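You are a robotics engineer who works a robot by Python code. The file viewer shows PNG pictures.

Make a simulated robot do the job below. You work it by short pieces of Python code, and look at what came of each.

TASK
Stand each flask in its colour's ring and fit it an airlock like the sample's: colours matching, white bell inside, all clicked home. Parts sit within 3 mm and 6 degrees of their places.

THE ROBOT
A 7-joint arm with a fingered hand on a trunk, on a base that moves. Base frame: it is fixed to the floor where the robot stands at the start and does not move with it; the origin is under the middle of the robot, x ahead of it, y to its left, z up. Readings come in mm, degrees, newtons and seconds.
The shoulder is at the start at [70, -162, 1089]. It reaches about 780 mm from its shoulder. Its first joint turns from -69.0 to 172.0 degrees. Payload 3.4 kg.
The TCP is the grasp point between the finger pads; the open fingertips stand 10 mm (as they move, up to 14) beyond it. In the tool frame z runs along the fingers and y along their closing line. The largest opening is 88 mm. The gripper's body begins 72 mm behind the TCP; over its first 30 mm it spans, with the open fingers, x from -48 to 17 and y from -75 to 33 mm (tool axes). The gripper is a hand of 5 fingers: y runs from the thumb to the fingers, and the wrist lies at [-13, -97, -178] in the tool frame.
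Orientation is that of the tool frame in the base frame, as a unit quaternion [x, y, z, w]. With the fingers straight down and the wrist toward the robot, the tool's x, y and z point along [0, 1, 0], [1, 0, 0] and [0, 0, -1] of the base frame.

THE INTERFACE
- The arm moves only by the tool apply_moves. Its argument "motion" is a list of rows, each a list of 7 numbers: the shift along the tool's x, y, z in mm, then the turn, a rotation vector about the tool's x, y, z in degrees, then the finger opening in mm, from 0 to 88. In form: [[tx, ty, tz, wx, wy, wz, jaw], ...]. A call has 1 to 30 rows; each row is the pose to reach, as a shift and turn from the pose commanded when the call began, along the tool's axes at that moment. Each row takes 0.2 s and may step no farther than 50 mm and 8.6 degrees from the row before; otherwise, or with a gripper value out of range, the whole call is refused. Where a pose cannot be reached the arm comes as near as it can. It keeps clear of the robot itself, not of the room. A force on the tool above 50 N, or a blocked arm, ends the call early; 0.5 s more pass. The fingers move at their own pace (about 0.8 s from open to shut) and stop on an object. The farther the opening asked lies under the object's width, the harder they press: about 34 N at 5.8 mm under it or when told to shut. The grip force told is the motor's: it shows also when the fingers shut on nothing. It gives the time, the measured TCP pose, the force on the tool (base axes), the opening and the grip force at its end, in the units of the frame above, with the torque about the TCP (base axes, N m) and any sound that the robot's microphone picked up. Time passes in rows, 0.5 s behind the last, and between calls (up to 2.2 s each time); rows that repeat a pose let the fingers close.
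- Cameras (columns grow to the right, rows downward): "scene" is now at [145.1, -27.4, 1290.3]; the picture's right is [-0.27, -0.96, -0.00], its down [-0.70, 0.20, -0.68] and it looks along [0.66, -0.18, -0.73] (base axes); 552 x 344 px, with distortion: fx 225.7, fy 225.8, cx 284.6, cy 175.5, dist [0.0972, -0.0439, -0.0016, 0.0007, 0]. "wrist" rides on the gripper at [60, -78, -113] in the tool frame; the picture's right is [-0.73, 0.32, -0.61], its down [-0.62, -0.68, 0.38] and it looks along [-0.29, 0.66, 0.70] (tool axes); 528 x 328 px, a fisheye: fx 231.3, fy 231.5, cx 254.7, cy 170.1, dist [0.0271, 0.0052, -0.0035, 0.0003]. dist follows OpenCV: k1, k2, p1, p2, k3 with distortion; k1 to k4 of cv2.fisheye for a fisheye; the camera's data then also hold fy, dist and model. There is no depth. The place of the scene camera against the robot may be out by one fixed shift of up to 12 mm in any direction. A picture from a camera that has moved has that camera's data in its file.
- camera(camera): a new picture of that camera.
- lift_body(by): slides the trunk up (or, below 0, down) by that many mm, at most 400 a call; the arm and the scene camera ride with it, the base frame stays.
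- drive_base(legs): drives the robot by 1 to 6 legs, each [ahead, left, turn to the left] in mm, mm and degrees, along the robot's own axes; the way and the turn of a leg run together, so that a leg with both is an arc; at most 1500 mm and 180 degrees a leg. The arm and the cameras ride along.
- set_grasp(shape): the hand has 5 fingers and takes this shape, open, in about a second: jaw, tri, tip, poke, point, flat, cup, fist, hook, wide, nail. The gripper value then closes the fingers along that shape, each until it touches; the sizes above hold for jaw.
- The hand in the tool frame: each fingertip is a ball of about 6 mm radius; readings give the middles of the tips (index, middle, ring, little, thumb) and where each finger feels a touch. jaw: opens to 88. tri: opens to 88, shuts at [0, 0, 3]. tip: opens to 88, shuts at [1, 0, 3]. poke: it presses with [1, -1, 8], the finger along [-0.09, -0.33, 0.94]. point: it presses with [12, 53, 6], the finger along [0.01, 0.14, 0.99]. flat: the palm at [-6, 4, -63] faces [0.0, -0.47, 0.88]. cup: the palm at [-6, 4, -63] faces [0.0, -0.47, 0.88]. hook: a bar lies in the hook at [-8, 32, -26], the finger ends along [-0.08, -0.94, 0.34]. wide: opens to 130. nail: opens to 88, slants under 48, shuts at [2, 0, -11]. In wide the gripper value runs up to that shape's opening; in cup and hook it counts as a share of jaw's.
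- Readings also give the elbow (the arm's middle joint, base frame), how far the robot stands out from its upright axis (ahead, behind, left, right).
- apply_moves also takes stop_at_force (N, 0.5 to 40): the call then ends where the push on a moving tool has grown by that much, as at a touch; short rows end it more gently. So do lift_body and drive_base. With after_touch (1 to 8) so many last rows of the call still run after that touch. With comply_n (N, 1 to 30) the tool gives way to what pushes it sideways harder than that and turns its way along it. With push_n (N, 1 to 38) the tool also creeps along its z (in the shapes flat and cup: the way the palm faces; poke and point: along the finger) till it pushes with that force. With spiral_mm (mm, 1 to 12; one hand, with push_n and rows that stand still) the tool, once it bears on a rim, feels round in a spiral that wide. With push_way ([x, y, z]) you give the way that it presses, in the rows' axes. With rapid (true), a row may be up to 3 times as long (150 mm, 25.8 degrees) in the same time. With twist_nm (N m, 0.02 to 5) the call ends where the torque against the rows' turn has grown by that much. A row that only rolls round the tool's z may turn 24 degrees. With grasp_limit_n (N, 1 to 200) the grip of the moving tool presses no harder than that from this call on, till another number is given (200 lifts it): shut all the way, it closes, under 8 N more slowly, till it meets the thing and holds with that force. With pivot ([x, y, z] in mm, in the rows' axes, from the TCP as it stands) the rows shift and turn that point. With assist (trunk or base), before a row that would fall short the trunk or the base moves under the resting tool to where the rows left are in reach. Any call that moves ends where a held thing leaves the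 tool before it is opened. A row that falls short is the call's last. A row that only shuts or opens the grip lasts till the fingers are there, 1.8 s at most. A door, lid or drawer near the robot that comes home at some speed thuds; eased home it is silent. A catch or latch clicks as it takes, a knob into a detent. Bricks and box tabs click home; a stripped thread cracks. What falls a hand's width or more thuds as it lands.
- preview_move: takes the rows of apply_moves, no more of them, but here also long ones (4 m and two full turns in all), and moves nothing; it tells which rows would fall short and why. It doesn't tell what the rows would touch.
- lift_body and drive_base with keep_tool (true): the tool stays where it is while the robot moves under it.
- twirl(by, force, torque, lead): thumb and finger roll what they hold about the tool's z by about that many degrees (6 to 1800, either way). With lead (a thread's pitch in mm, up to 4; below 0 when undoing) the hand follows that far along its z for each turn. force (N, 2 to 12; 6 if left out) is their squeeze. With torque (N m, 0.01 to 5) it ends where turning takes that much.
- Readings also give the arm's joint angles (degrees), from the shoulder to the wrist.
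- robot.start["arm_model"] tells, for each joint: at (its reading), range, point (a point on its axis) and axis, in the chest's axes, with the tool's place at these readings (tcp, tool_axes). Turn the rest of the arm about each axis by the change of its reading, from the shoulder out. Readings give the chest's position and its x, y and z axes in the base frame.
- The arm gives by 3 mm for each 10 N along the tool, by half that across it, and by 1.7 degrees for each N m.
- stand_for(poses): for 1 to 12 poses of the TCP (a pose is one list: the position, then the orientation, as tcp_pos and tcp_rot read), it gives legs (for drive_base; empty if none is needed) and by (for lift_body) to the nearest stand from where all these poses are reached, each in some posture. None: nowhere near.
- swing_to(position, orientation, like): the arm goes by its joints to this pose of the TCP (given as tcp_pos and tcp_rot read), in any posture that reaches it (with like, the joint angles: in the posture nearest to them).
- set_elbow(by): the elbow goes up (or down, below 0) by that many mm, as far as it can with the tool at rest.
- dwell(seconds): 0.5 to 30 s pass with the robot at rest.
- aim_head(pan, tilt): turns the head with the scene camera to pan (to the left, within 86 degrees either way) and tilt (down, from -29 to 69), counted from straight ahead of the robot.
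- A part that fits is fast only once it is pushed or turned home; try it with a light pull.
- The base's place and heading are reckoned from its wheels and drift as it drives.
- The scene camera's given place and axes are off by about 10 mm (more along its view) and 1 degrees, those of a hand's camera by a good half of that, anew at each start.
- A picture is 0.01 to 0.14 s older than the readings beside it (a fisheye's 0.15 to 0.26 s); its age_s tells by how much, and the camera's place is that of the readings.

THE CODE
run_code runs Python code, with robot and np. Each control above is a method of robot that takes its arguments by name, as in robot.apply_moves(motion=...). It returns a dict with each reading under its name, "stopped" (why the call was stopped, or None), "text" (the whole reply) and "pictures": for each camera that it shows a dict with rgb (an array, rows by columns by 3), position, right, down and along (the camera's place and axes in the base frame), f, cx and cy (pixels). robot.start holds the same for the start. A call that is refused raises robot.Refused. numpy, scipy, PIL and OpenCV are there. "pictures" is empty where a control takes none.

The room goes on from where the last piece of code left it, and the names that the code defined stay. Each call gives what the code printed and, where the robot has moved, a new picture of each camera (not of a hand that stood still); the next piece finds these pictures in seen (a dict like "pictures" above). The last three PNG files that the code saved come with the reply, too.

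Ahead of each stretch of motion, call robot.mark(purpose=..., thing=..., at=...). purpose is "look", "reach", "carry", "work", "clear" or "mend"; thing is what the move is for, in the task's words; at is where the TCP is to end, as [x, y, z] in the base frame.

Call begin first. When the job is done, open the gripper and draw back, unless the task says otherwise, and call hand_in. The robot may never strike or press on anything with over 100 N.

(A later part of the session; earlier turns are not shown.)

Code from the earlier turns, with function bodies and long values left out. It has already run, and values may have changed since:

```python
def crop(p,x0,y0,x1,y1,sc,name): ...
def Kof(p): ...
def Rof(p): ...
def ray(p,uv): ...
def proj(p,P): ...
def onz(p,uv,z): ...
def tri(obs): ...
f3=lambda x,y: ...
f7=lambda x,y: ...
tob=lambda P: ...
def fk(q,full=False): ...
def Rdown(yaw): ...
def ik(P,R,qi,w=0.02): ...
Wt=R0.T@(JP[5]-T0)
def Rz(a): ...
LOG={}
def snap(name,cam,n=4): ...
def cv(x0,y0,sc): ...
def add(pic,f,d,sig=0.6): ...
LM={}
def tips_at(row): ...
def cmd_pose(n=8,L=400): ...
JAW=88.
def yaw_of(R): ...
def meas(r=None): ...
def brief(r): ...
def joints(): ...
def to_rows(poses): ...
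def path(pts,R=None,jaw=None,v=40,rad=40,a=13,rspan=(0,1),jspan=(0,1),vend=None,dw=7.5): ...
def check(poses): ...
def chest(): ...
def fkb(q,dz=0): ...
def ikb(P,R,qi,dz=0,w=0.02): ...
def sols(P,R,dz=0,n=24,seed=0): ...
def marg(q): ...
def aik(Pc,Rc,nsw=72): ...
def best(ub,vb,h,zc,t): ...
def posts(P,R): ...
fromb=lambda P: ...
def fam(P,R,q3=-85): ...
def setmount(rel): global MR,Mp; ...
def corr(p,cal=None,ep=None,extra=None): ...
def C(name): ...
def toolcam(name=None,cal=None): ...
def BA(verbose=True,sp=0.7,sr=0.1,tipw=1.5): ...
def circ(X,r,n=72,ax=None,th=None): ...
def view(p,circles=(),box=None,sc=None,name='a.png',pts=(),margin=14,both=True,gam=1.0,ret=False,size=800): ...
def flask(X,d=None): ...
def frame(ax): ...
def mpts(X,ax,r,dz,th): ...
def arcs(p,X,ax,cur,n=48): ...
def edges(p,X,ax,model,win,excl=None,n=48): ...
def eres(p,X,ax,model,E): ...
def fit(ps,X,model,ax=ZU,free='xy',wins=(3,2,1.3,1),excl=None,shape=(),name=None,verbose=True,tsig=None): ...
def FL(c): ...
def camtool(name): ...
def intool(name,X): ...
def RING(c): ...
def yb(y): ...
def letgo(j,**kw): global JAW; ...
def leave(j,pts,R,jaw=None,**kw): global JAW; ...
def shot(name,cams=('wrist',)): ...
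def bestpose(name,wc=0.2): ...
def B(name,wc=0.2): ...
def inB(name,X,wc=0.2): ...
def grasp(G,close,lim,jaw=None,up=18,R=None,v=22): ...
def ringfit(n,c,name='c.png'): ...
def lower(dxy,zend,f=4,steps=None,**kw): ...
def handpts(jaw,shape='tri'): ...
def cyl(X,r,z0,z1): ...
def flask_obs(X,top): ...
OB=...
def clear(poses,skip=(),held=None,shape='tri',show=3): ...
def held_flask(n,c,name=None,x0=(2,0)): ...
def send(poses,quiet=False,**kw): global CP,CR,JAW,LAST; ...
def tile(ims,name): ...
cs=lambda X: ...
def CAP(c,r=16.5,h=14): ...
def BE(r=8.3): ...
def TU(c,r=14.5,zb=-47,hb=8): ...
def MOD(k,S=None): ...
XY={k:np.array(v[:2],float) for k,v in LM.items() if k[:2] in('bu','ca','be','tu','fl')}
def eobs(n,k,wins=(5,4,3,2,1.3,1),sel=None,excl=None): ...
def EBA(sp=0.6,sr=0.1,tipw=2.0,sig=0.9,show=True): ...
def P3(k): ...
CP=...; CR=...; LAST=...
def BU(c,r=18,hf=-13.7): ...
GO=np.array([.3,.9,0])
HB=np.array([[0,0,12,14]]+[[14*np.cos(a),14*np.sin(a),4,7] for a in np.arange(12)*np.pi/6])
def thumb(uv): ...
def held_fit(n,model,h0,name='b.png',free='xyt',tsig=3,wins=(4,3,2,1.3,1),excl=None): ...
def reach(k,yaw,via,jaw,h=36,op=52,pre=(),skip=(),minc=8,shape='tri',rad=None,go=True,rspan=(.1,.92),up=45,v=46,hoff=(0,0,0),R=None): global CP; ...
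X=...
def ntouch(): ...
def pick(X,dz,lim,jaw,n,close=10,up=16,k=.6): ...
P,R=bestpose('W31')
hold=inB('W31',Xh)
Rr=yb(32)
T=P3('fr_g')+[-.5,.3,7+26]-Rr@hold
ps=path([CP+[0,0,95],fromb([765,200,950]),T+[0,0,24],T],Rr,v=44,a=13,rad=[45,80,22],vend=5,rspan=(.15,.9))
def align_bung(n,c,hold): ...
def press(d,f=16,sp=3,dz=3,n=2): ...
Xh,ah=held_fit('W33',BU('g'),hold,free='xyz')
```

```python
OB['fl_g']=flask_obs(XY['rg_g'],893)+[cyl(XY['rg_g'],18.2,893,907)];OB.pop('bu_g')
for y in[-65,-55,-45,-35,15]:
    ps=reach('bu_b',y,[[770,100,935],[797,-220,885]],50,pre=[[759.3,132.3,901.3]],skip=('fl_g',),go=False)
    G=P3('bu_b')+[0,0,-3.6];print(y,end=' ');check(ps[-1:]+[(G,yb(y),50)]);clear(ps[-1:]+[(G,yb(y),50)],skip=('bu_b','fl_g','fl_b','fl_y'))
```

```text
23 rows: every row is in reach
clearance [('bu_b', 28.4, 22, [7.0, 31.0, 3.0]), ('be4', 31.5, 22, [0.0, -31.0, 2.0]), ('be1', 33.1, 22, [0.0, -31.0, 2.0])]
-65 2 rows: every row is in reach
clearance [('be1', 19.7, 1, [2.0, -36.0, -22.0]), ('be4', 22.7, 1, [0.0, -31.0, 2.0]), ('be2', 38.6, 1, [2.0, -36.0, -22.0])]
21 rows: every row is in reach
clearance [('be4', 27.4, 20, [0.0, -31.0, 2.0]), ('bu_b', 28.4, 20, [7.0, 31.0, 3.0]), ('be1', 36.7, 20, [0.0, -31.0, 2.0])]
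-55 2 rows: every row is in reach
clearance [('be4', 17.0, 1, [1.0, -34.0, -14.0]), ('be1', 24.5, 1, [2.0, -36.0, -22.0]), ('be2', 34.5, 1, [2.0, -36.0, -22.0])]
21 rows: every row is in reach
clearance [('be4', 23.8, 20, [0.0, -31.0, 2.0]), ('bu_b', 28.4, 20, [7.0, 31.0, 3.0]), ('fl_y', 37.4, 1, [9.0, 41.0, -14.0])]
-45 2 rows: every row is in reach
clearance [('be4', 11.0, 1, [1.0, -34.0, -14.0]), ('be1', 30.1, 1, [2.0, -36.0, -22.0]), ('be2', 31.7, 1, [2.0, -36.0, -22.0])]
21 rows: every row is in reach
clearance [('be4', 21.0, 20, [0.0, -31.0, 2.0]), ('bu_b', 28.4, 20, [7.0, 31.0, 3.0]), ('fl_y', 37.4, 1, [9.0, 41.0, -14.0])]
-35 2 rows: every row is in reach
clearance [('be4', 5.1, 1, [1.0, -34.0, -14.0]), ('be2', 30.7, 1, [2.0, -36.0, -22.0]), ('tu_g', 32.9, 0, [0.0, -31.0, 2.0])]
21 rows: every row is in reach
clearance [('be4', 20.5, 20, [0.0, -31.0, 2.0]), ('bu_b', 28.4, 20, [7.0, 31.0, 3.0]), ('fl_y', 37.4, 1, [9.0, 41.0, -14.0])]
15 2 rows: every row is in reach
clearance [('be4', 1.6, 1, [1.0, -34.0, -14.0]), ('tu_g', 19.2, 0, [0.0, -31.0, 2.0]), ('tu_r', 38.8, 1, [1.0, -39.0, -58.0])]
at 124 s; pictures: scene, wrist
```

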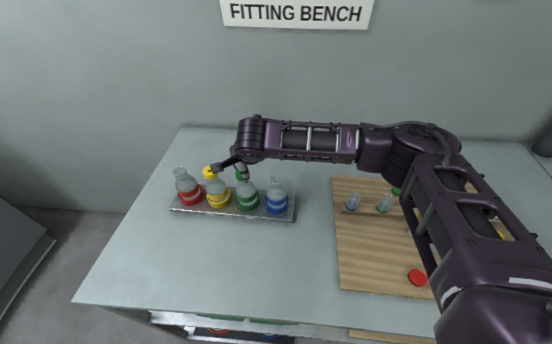

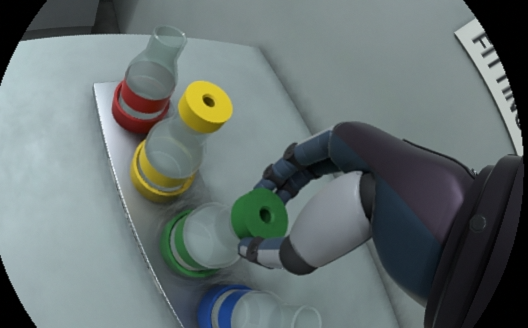

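```python
def forearm(P,R,q3=None):
    q,e=fam(P,R,LAST['joint angles'][2] if q3 is None else q3)
    if q is None: return None
    w=P+R@Wt;pts=np.linspace(e,w,12);c=LM['sample'][:2]
    d=np.hypot(np.maximum(np.linalg.norm(pts[:,:2]-c,axis=1)-18,0),np.maximum(pts[:,2]-955,0))
    return round(float(d.min()-42),1),q.round(0)
print(forearm(P3('bu_b')+[0,0,36],yb(-52),-85),forearm(P3('bu_b')+[0,0,-3.6],yb(-52),-85),forearm(P3('bu_b')+[0,0,36],yb(-52),-70))
robot.mark(purpose='reach',thing='blue bung',at=[704,-438,792])
if reach('bu_b',-52,[[770,100,935],[797,-220,885]],50,pre=[[759.3,132.3,901.3]],skip=('fl_g',)):
    shot('34',('wrist','scene'))
    X,_,_=fit(B('W34'),P3('bu_b'),BU('b'),free='xy',wins=(5,4,3,2,1.3,1),name='b.png');print(bestpose('W34')[0],CP)
    clear([(X-CR@GO+[0,0,-3.5],CR,50)],skip=('bu_b',));print(forearm(CP,CR),forearm(X+[0,0,-3.6],CR))
```

```text
(48.6, array([ 67.,  72., -85.,  66.,  51., -59.,  83.])) (19.0, array([ 61.,  68., -85.,  60.,  51., -54.,  85.])) (43.6, array([ 57.,  72., -71.,  66.,  48., -61.,  81.]))
21 rows: every row is in reach
clearance [('be4', 26.3, 20, [0.0, -31.0, 2.0]), ('bu_b', 28.4, 20, [7.0, 31.0, 3.0]), ('fl_y', 37.4, 1, [9.0, 41.0, -14.0])]
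t 129.7 stop None | P [ 703.8 -436.8  833.1] err [0.08 0.85 0.97] yaw -68.3 tilt [-0.36  0.05] F [-0.3, -0.1, 0.0] M [-0.02, 0.03, -0.01] gap 50.3 grip 0.1
    {"joints allow a turn about the tool's z of": [30.0, -40.0]}
   q [66.0, 72.4, -83.9, 66.7, 50.8, -60.1, 83.5] elbow [377.0, -315.8, 1102.8] chest [202.4, 117.9, 1153.7] base [165.1, 117.5, 4.0] tips [[7.4, 31.0, 2.6], [-5.9, 30.9, 4.4], [-20.7, -6.4, -47.7], [-30.7, -6.9, -52.4], [-0.1, -31.5, 1.8]]
fit [ 703.96 -438.77  796.13] tilt  n 66 med 0.07 sd [0.08 0.08] 
[ 703.58 -436.98  833.07] [ 703.72 -437.65  832.13]
clearance [('be4', 14.4, 0, [1.0, -34.0, -14.0]), ('be1', 26.6, 0, [2.0, -36.0, -22.0]), ('be2', 32.6, 0, [2.0, -36.0, -22.0])]
(48.2, array([ 66.,  72., -84.,  67.,  51., -59.,  84.])) (18.7, array([ 61.,  69., -84.,  61.,  50., -54.,  85.]))
at 130 s; pictures: scene, wrist, b.png
```

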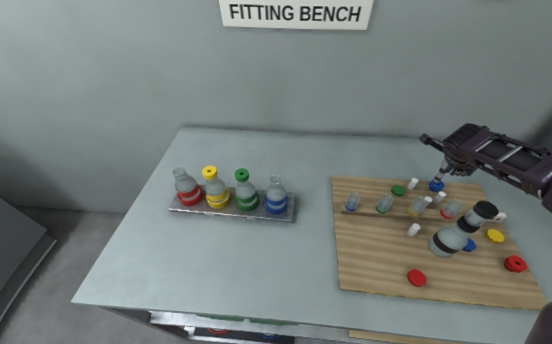

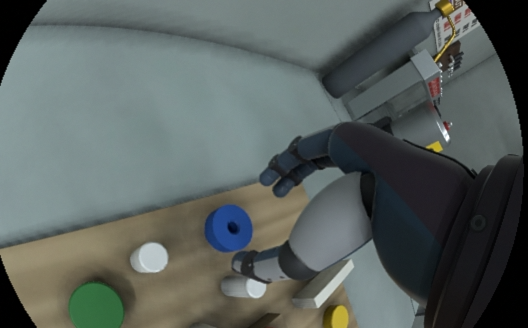

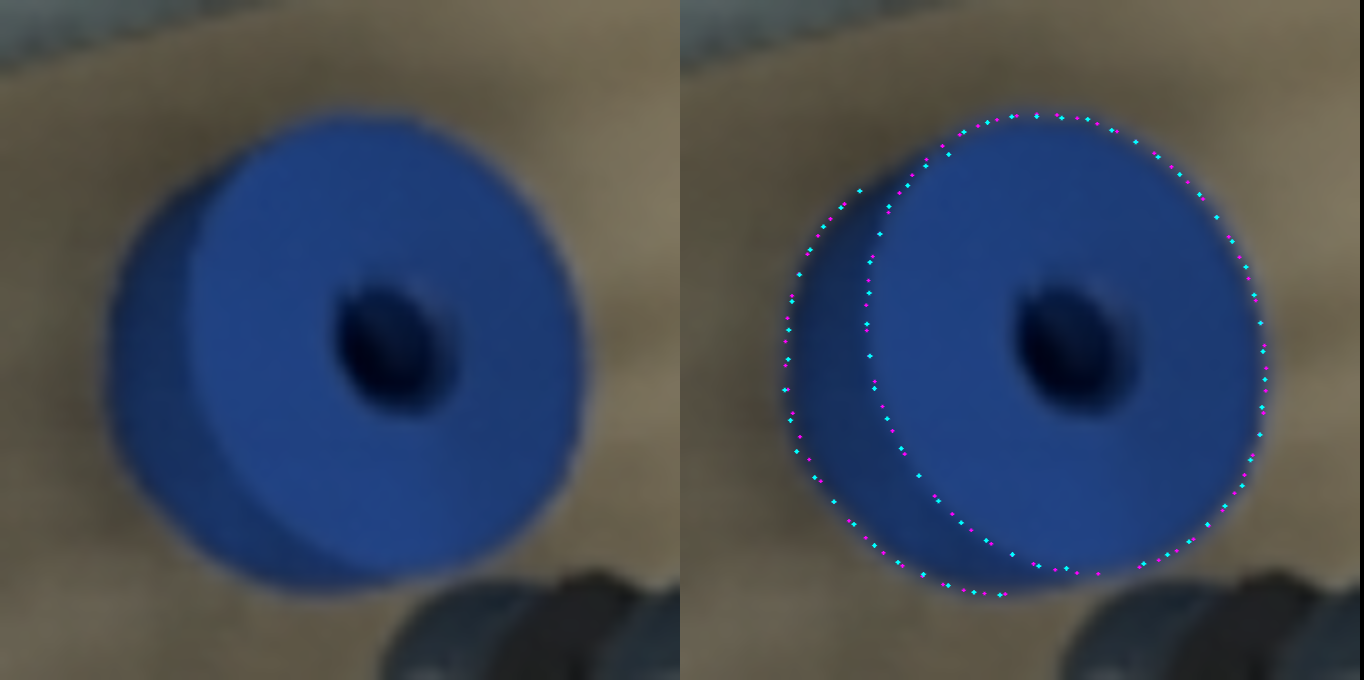

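```python
pick(X,-3.6,18,48,'W34');joints();shot('35')
P,R=bestpose('W35');Xh,ah=held_fit('W35',BU('b'),R.T@([*(P+R@[.3,1.5,0])[:2],796.6]-P));hold=inB('W35',Xh)
Xb,_,_=fit([B('W32'),B('W33')],P3('fr_b'),MOD('fr_b')[1],free='xy');print(Xb)
Rr=yb(30);T=np.array([733.3,50.8,892.5])+[0,0,7+26]-Rr@hold;print(T)
ps=path([CP+[0,0,100],fromb([770,120,945]),T+[0,0,24],T],Rr,v=44,a=13,rad=[45,80,22],vend=5,rspan=(.15,.9))
robot.mark(purpose='carry',thing='blue bung',at=[float(T[0]),float(T[1]),902])
if ntouch()==3 and check(ps) and clear(ps[:-2],skip=('bu_b',),held=HB)>8:
    send(ps);shot('36');d=align_bung('W36','b',hold)
```

```text
6 rows: every row is in reach
t 132.4 stop None | P [ 703.4 -438.5  792.6] err [-0.06  0.05  0.07] yaw -68.3 tilt [-0.23 -0.04] F [-0.9, -0.1, -0.2] M [0.01, 0.0, 0.01] gap 26.7 grip 17.5
    {'touch': [[5.4, 17.2, 2.6], [-7.0, 16.4, 3.2], None, None, [0.1, -17.2, 2.4]], "joints allow a turn about the tool's z of": [20.0, -40.0]}
   q [61.0, 68.7, -83.9, 60.8, 50.0, -54.5, 85.3] elbow [391.0, -309.1, 1085.0] chest [202.5, 117.9, 1153.7] base [165.1, 117.5, 4.0] tips [[6.8, 20.4, 2.7], [-8.0, 20.3, 3.6], [-20.3, -5.7, -50.7], [-30.6, -6.8, -55.7], [0.8, -20.4, 2.2]]
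fit [ 703.88 -439.93  796.6 ] tilt [0.71 0.47] n 43 med 0.13 sd [0.11 0.12 0.65 0.49] 
held in tool [-0.65  1.17 -3.74] axis in tool [ 0.59 -0.21]
fit [733.15  50.94 892.48] tilt  n 79 med 0.17 sd [0.17 0.08] 
[733.15  50.94 892.48]
[732.01  51.16 921.76]
21 rows: every row is in reach
clearance [('fl_b', 11.9, 18, [0.0, 0.0, 12.0]), ('be4', 15.7, 0, [-7.0, -12.0, 4.0]), ('be1', 31.7, 0, [2.0, -26.0, -22.0])]
t 137.7 stop None | P [731.2  50.  922.3] err [-0.81 -1.16  0.54] yaw 14.1 tilt [-0.05 -0.25] F [-0.2, -0.2, -0.1] M [0.0, -0.01, -0.01] gap 25.7 grip 17.9
    {'touch': [[5.8, 17.1, 2.8], [-6.7, 17.3, 3.8], None, None, [0.6, -16.7, 1.9]], "joints allow a turn about the tool's z of": [100.0, -100.0]}
fit [732.98  49.99 925.76] tilt [ 0.36 -0.13] n 33 med 0.13 sd [0.15 0.19 0.7  1.2 ] 
held in tool [-1.03  1.11 -3.74] axis in tool [-0.41  0.18]
fit [733.27  49.95 925.4 ] tilt  n 33 med 0.11 sd [0.53 0.17 0.55] 
held in tool [-1.14  1.39 -3.38] axis in tool [ 0. -0.]
fit [732.87  49.08 892.48] tilt  n 48 med 0.12 sd [0.12 0.16] 
fit [733.15  48.91 891.67] tilt  n 48 med 0.08 sd [0.27 0.19 0.68] 
pose [731.55  50.58 922.08] cmd [732.01  51.16 921.76] tip [732.81  50.05 899.76] target [732.87  49.08 892.48] shift [ 0.05 -0.97]
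at 138 s; pictures: scene, wrist, b.png, c.png
```

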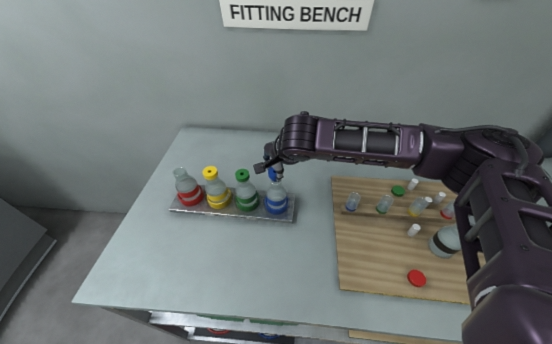

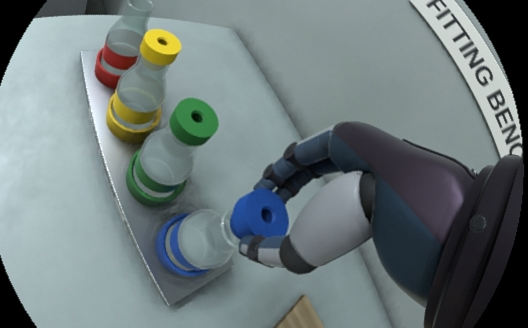

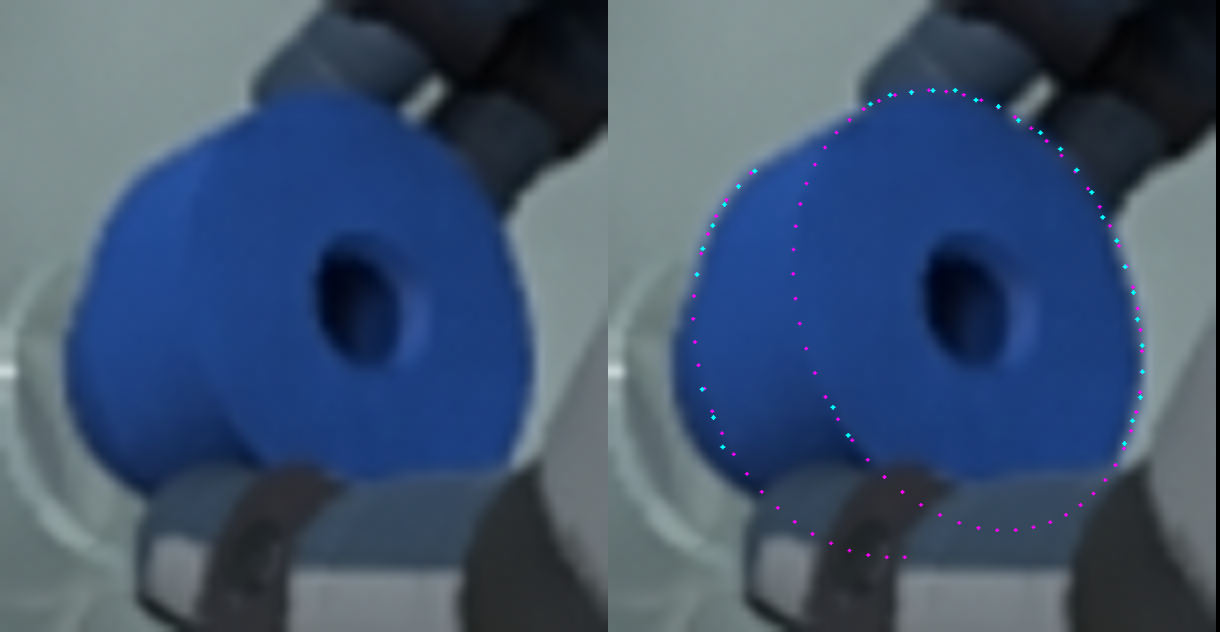

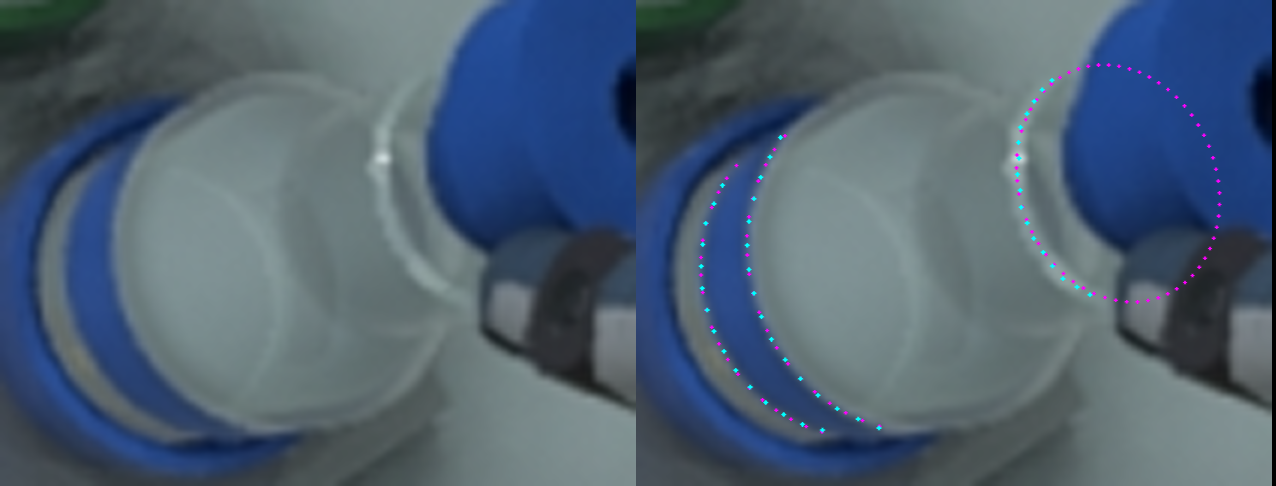

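```python
robot.mark(purpose='work',thing='blue bung',at=[732,50,901])
press([.4,-1.25]);shot('37')
Xh,ah=held_fit('W37',BU('b'),hold,free='xyz')
OB['fl_b']=flask_obs(XY['rg_b'],893)+[cyl(XY['rg_b'],18.2,893,907)];OB.pop('bu_b')
for n in['W19','W20']: view(B(n),[circ(P3('bu_r'),18)],name='a.png' if n=='W19' else 'c.png',size=400)
print(tob(P3('bu_r')))
```

```text
t 141.7 stop stopped in row 2: it sank and bears again, or is held from two sides; the commanded pose is now the measured one | P [735.8  50.7 900.2] err [-0.63  0.81  2.76] yaw 14.2 tilt [ 0.41 -0.03] F [-1.2, -0.3, 5.1] M [-0.02, 0.11, -0.01] gap 26.8 grip 18.3
    {'mean force': [0.04, -0.08, 5.21], 'touch': [[5.2, 14.9, 2.9], [-6.4, 16.4, 3.1], None, None, [-0.8, -19.2, 1.8]], "joints allow a turn about the tool's z of": [100.0, -100.0], 'the tool went since the first touch': [3.5, 0.4, -13.4], 'heard': 'snap', 'stopped in row 2': 'it sank and bears again, or is held from two sides; the commanded pose is now the measured one'}
took 4.0 cmd [736.43  49.89 897.44] HEARD snap
fit [735.77  48.9  904.57] tilt  n 33 med 0.14 sd [0.58 0.17 0.59] 
held in tool [-1.18 -0.39 -4.65] axis in tool [-0. -0.]
a.png box [217, 209, 268, 265] sc 7
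c.png box [241, 200, 294, 260] sc 6
[ 568.28 -321.48  796.13]
at 142 s; pictures: scene, wrist, b.png, a.png, c.png
```

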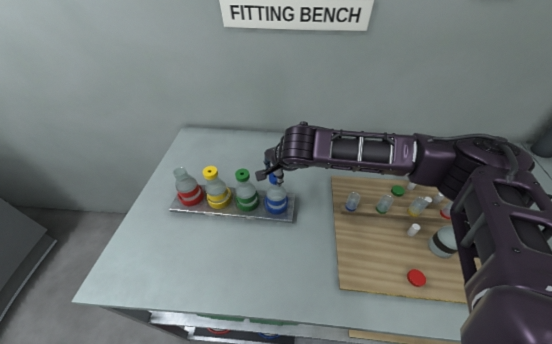

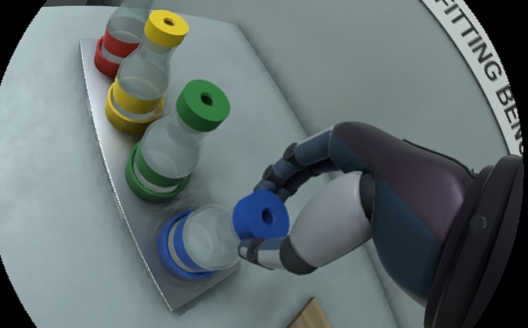

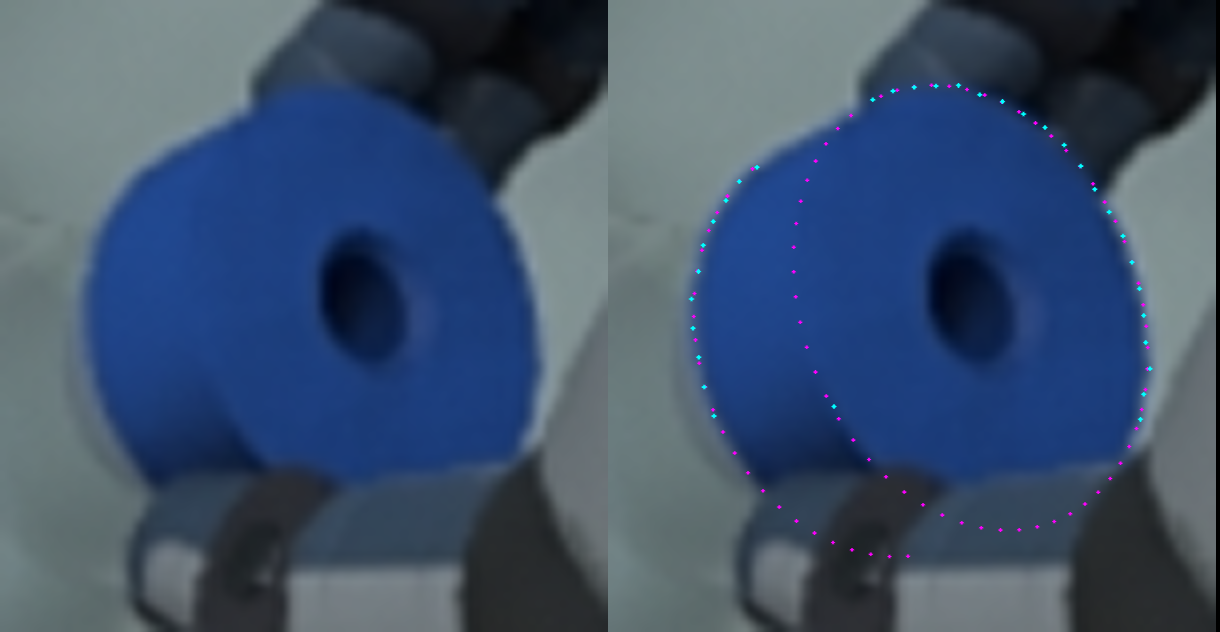

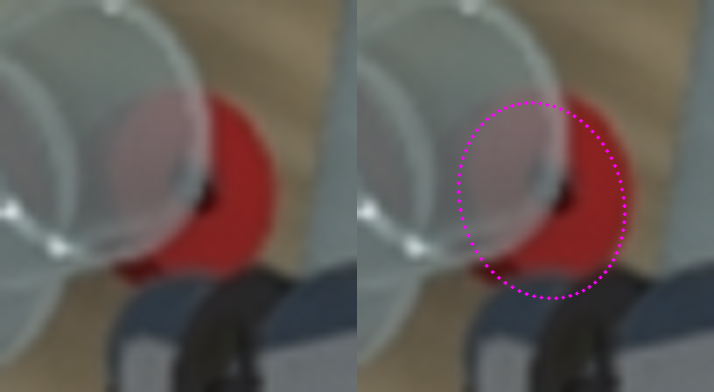

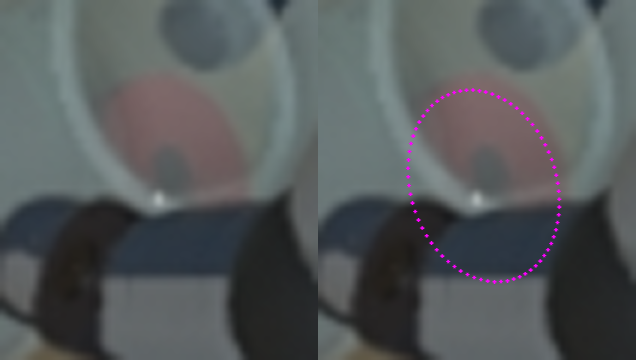

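```python
XY['bu_r']=np.array([458.,-470.5])
robot.mark(purpose='reach',thing='red bung',at=[458,-470,792])
via=[[720,-100,950],[690,-290,945],[580,-325,890]]
ps=reach('bu_r',-38,via,50,pre=[[733.6,50.,901.]],skip=('fl_b',),go=False,rspan=(.1,.85))
print([forearm(P,R)[0] for P,R,j in ps[8:]]);clear([ps[-1],(P3('bu_r')+[0,0,-3.6],ps[-1][1],50)],skip=('bu_r','fl_b','fl_g','fl_y'),show=4)
```

```text
23 rows: every row is in reach
clearance [('bu_r', 27.9, 22, [0.0, -31.0, 2.0]), ('sample', 35.4, 20, [62.0, -82.0, -118.0]), ('fl_g', 37.6, 1, [9.0, 41.0, -14.0])]
[153.6, 150.1, 144.2, 137.3, 130.4, 128.1, 127.2, 126.1, 121.5, 118.6, 116.1, 112.0, 107.8, 105.0, 104.0]
clearance [('sample', -15.0, 0, [-33.0, 18.0, -87.0]), ('cap_y', 27.1, 1, [8.0, 33.0, -1.0]), ('tu_b', 34.6, 0, [-7.0, 31.0, 3.0]), ('tu_y', 36.5, 0, [8.0, 36.0, -6.0])]
at 142 s; pictures: scene, wrist
```

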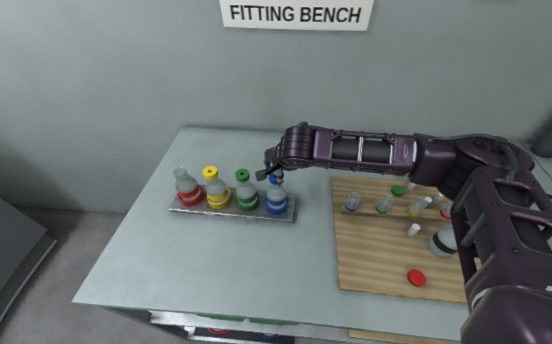

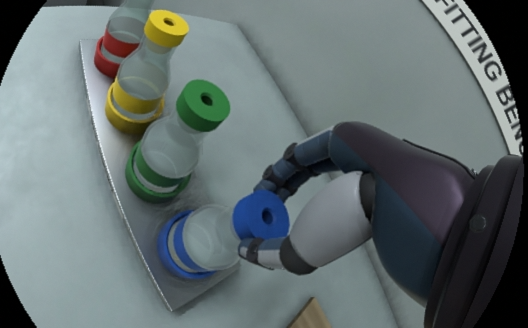

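```python
if reach('bu_r',-38,via,50,pre=[[733.6,50.,901.]],skip=('fl_b',),rspan=(.1,.85)):
    shot('38',('wrist','scene'))
    X,_,_=fit(B('W38'),P3('bu_r'),BU('r'),free='xy',wins=(7,5,4,3,2,1.3,1),name='b.png');print(bestpose('W38')[0],CP)
    clear([(X-CR@GO+[0,0,-3.5],CR,50)],skip=('bu_r',));crop(LOG['W38'],0,0,400,328,4,'a.png')
```

```text
23 rows: every row is in reach
clearance [('bu_r', 27.9, 22, [0.0, -31.0, 2.0]), ('sample', 35.4, 20, [62.0, -82.0, -118.0]), ('fl_g', 37.6, 1, [9.0, 41.0, -14.0])]
t 148.1 stop None | P [ 457.5 -469.5  833.3] err [0.27 0.45 1.17] yaw -54.1 tilt [0.   0.36] F [0.4, 0.4, 0.1] M [0.0, -0.01, -0.02] gap 50.0 grip 0.1
    {"joints allow a turn about the tool's z of": [60.0, -20.0]}
   q [74.2, 115.3, -112.9, 102.1, 39.2, -32.2, 83.0] elbow [159.3, -336.8, 1171.0] chest [200.2, 118.6, 1158.2] base [165.1, 117.5, 4.0] tips [[8.1, 31.3, 2.7], [-6.3, 30.9, 3.2], [-20.7, -5.6, -47.1], [-30.6, -7.0, -51.9], [0.0, -32.3, 2.5]]
fit [ 458.53 -469.32  796.13] tilt  n 62 med 0.13 sd [0.1  0.09] 
[ 457.27 -469.42  832.97] [ 457.23 -469.95  832.13]
clearance [('cap_y', 27.2, 0, [8.0, 36.0, -6.0]), ('sample', 36.8, 0, [62.0, -82.0, -118.0]), ('cap_b', 71.1, 0, [0.0, -31.0, 2.0])]
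at 148 s; pictures: scene, wrist, b.png, a.png
```

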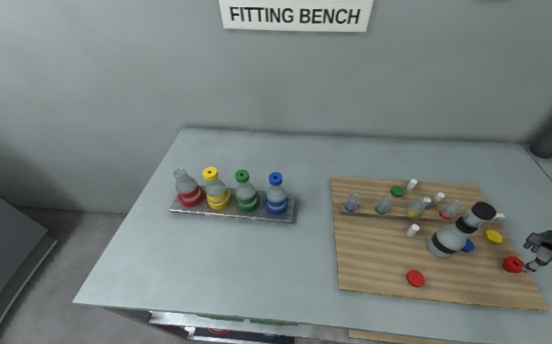

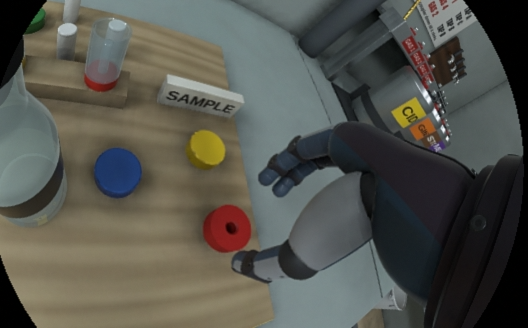

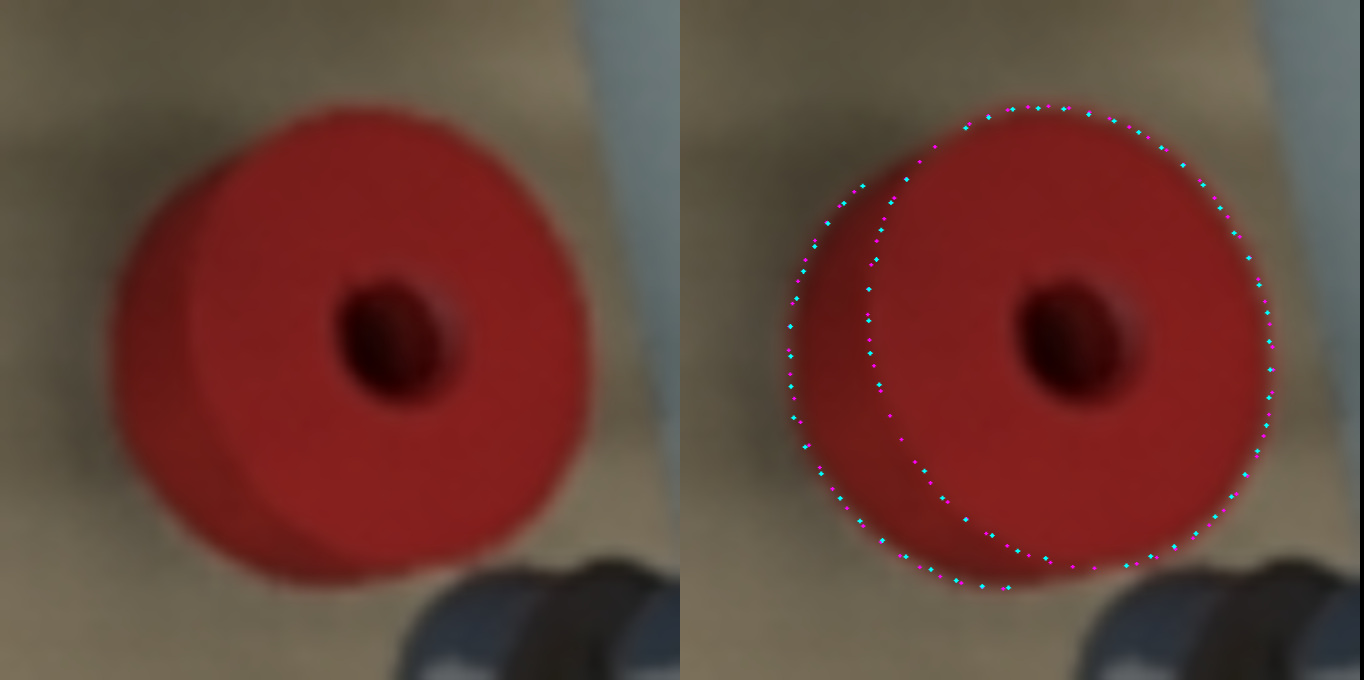

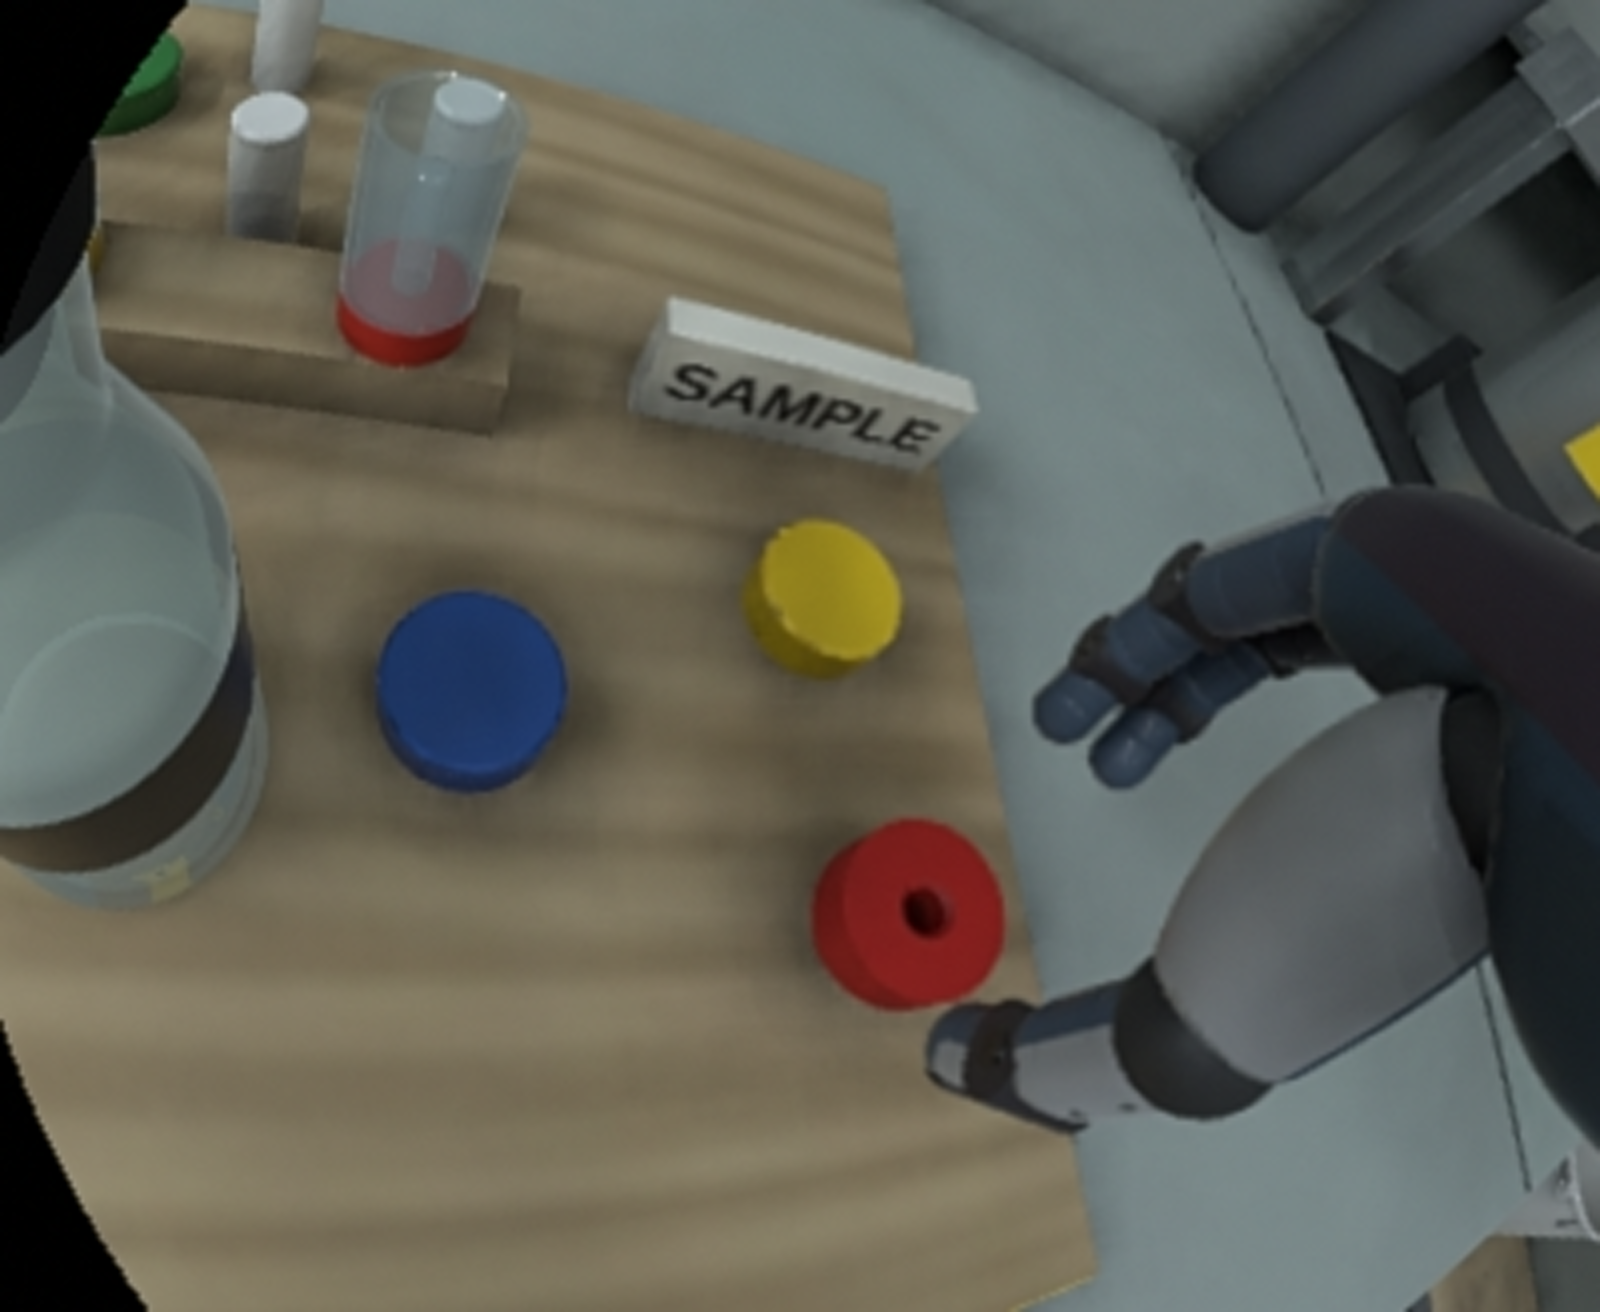

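```python
pick(X,-3.6,18,50,'W38');shot('39')
P,R=bestpose('W39');Xh,ah=held_fit('W39',BU('r'),R.T@([*(P+R@[.3,1.5,0])[:2],796.6]-P));hold=inB('W39',Xh)
Rr=yb(44);T=np.array([810.5,295.8,892.5])+[0,0,7+26]-Rr@hold;print(T)
ps=path([CP+[0,0,90],fromb([690,-295,950]),fromb([715,-100,962]),T+[0,0,42],T],Rr,v=48,a=14,rad=[45,70,70,36],vend=5,rspan=(.2,.9))
robot.mark(purpose='carry',thing='red bung',at=[float(T[0]),float(T[1]),902])
if ntouch()==3 and check(ps) and clear(ps[:-2],skip=('bu_r',),held=HB,show=5)>8:
    send(ps);joints();shot('40');d=align_bung('W40','r',hold)
```

```text
6 rows: every row is in reach
t 150.8 stop None | P [ 457.3 -469.8  792.4] err [-0.43 -0.64 -0.13] yaw -54.1 tilt [-0.03  0.47] F [-0.8, -0.1, 0.6] M [0.0, -0.01, -0.03] gap 25.1 grip 17.6
    {'touch': [[5.8, 15.5, 2.4], [-7.3, 15.0, 2.9], None, None, [0.1, -17.9, 3.8]], "joints allow a turn about the tool's z of": [120.0, -100.0]}
fit [ 457.59 -470.18  796.6 ] tilt [ 0.36 -0.81] n 35 med 0.12 sd [0.17 0.13 1.06 0.53] 
held in tool [-0.17  0.66 -4.54] axis in tool [0.07 0.53]
[809.83 295.64 920.96]
29 rows: every row is in reach
clearance [('fl_r', 11.5, 26, [0.0, 0.0, 12.0]), ('fl_b', 29.6, 17, [0.0, 0.0, 12.0]), ('fl_g', 29.7, 19, [0.0, 0.0, 12.0]), ('fl_y', 29.8, 21, [0.0, 0.0, 12.0]), ('cap_y', 35.2, 0, [9.0, 25.0, -10.0])]
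t 157.0 stop None | P [811.8 293.7 918.7] err [ 1.97 -1.94 -2.26] yaw 27.8 tilt [-0.39 -0.43] F [0.0, 0.0, -1.1] M [-0.02, -0.03, 0.02] gap 24.2 grip 18.5
    {'touch': [[6.3, 16.4, 2.7], [-7.4, 15.6, 4.0], None, None, [-0.2, -18.5, 2.2]], "joints allow a turn about the tool's z of": [30.0, -20.0]}
   q [85.8, -1.0, -90.5, 57.2, 61.3, -57.5, 42.3] elbow [551.3, 17.2, 1127.0] chest [203.9, 122.0, 1152.8] base [165.1, 117.5, 4.0] tips [[6.2, 19.4, 2.9], [-6.9, 19.2, 4.3], [-20.8, -4.1, -55.2], [-31.5, -4.2, -59.5], [-0.2, -20.3, 1.7]]
fit [811.97 293.61 923.97] tilt [ 1.15 -0.43] n 31 med 0.14 sd [0.13 0.2  0.51 1.14] 
held in tool [-0.32 -0.21 -4.53] axis in tool [-1.11  0.28]
fit [813.26 293.58 922.57] tilt  n 34 med 0.16 sd [0.49 0.14 0.51] 
held in tool [-0.95  0.94 -3.14] axis in tool [ 0. -0.]
fit [810.64 296.02 892.48] tilt  n 49 med 0.22 sd [0.13 0.17] 
fit [811.43 295.71 890.44] tilt  n 49 med 0.12 sd [0.31 0.16 0.75] 
pose [812.5  293.53 919.06] cmd [809.83 295.64 920.96] tip [811.44 293.8  897.98] target [810.64 296.02 892.48] shift [-0.8   2.22]
at 157 s; pictures: scene, wrist, b.png, c.png
```

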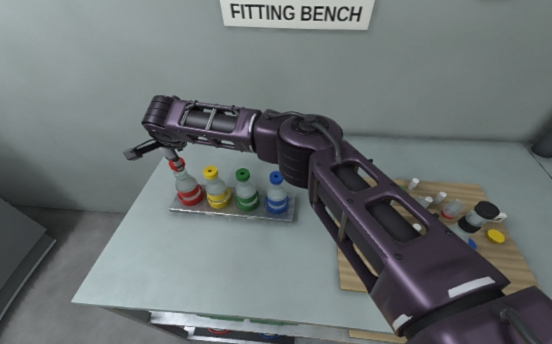

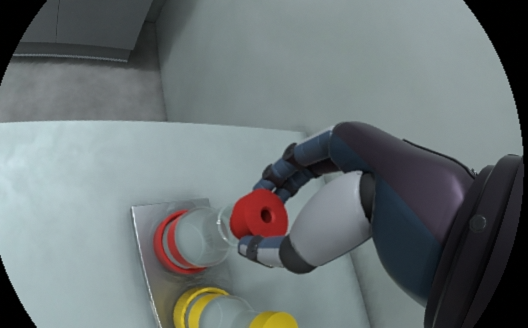

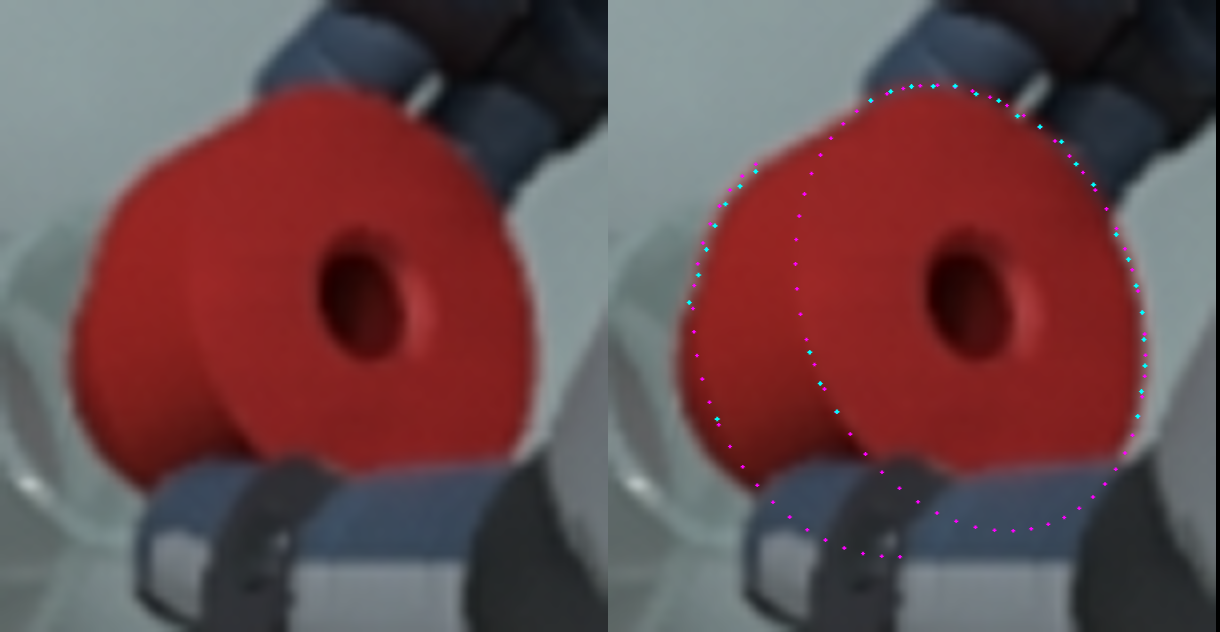

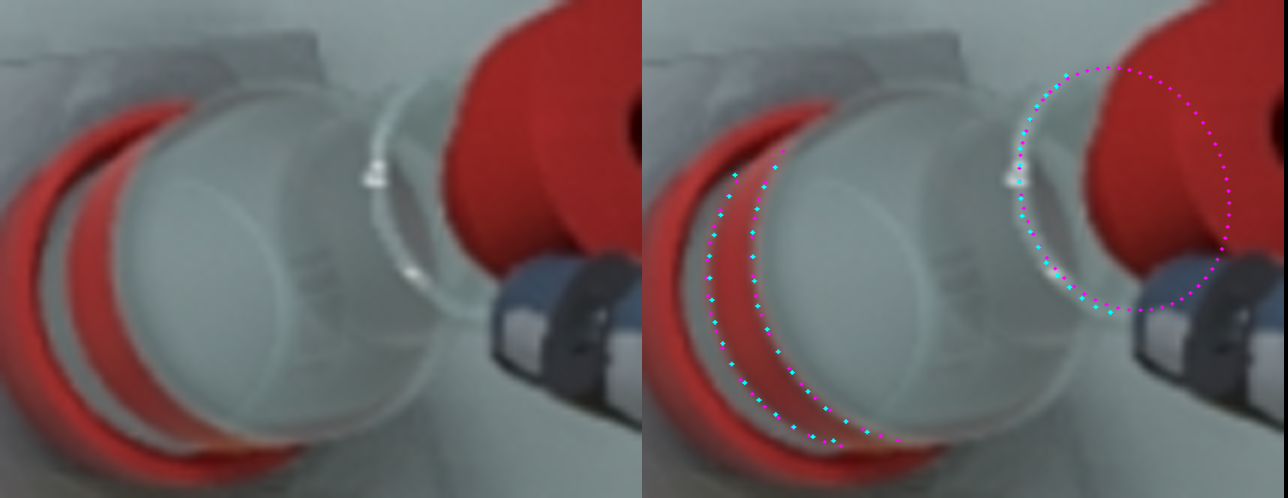

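```python
robot.mark(purpose='work',thing='red bung',at=[810.5,296,901])
press([.3,1.2],dz=2);joints();shot('41')
Xh,ah=held_fit('W41',BU('r'),hold,free='xyz')
OB['fl_r']=flask_obs(XY['rg_r'],893)+[cyl(XY['rg_r'],18.2,893,907)];OB.pop('bu_r')
```

```text
t 174.8 stop None | P [811.5 294.  900.8] err [-0.41  1.1   1.07] yaw 28.0 tilt [-0.41 -0.02] F [-0.2, 1.7, 5.6] M [0.04, -0.04, -0.01] gap 23.4 grip 18.9
    {'mean force': [-0.39, 0.28, 5.05], 'touch': [[5.6, 14.4, 3.7], [-7.1, 15.1, 3.8], None, None, [-1.7, -17.7, 1.3]], "joints allow a turn about the tool's z of": [30.0, -10.0], 'the tool went since the first touch': [0.3, -2.3, 0.2]}
took 17.8 cmd [811.91 292.9  899.73] HEARD None
   q [82.6, -1.4, -88.5, 55.9, 58.4, -56.7, 41.2] elbow [549.3, 16.2, 1109.2] chest [202.0, 121.8, 1153.9] base [165.1, 117.6, 4.0] tips [[6.9, 18.1, 4.2], [-7.0, 18.5, 2.5], [-20.8, -4.1, -55.2], [-31.5, -4.2, -59.5], [-0.2, -22.2, 2.2]]
fit [813.17 292.85 904.9 ] tilt  n 34 med 0.15 sd [0.45 0.12 0.51] 
held in tool [-1.77  0.83 -3.9 ] axis in tool [-0. -0.]
at 176 s; pictures: scene, wrist, b.png
```

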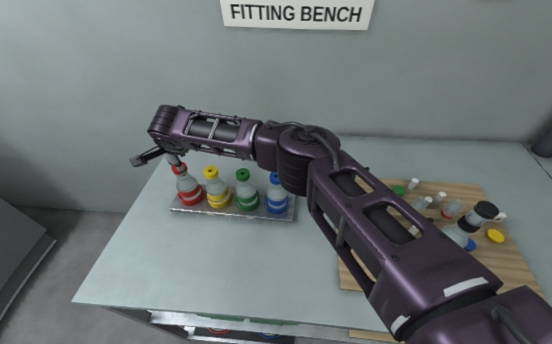

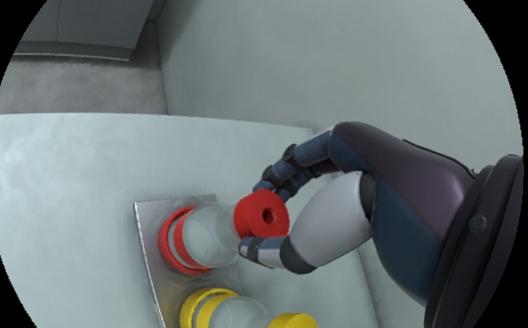

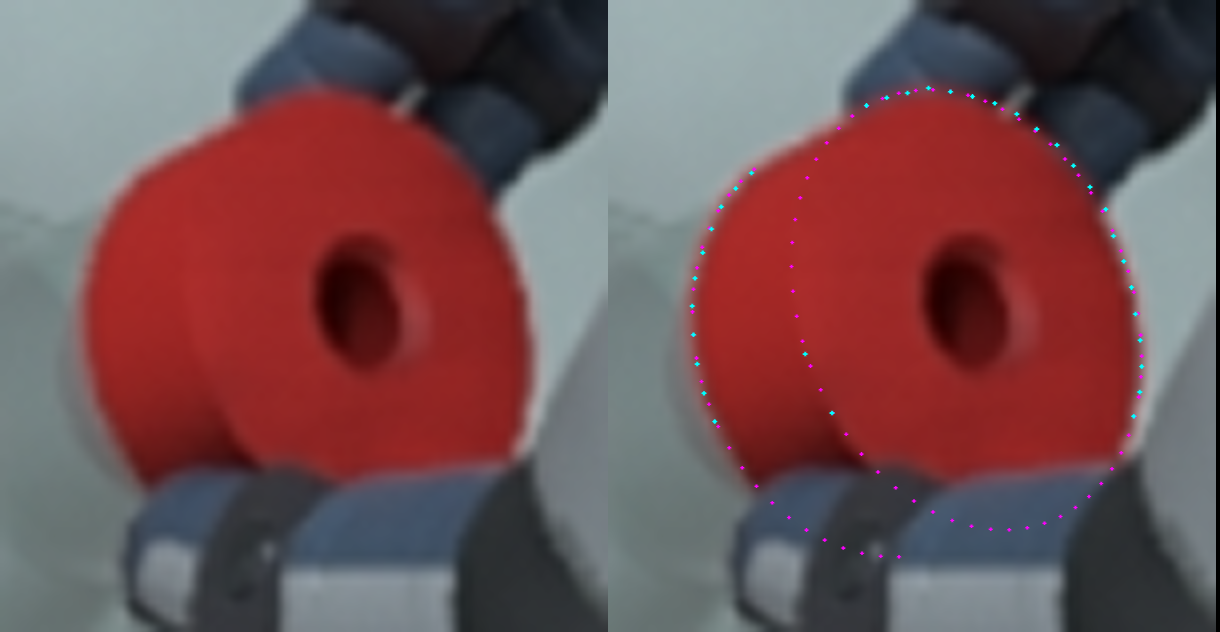

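```python
def push(f=16,n=6,xy=None):
    T=CP.copy()
    if xy is not None: T[:2]=xy
    t0=LAST['clock'];send([(T,CR,JAW)]*n,push_n=f);print('took',round(LAST['clock']-t0,1),'cmd',CP,'HEARD',LAST.get('heard'))
push(16,7,xy=[809.5,295.3])
```

```text
t 177.4 stop None | P [810.9 296.8 899.4] err [1.35 1.67 7.42] yaw 28.0 tilt [-0.35  0.08] F [1.3, 1.8, 15.4] M [0.03, -0.04, -0.04] gap 24.0 grip 17.5
    {'mean force': [0.85, 1.66, 13.24], 'touch': [[5.9, 15.4, 2.7], [-7.0, 15.8, 3.4], None, None, [-0.3, -18.3, 2.3]], "joints allow a turn about the tool's z of": [30.0, -10.0], 'heard': 'snap'}
took 2.6 cmd [809.55 295.13 891.98] HEARD snap
at 177 s; pictures: scene, wrist
```

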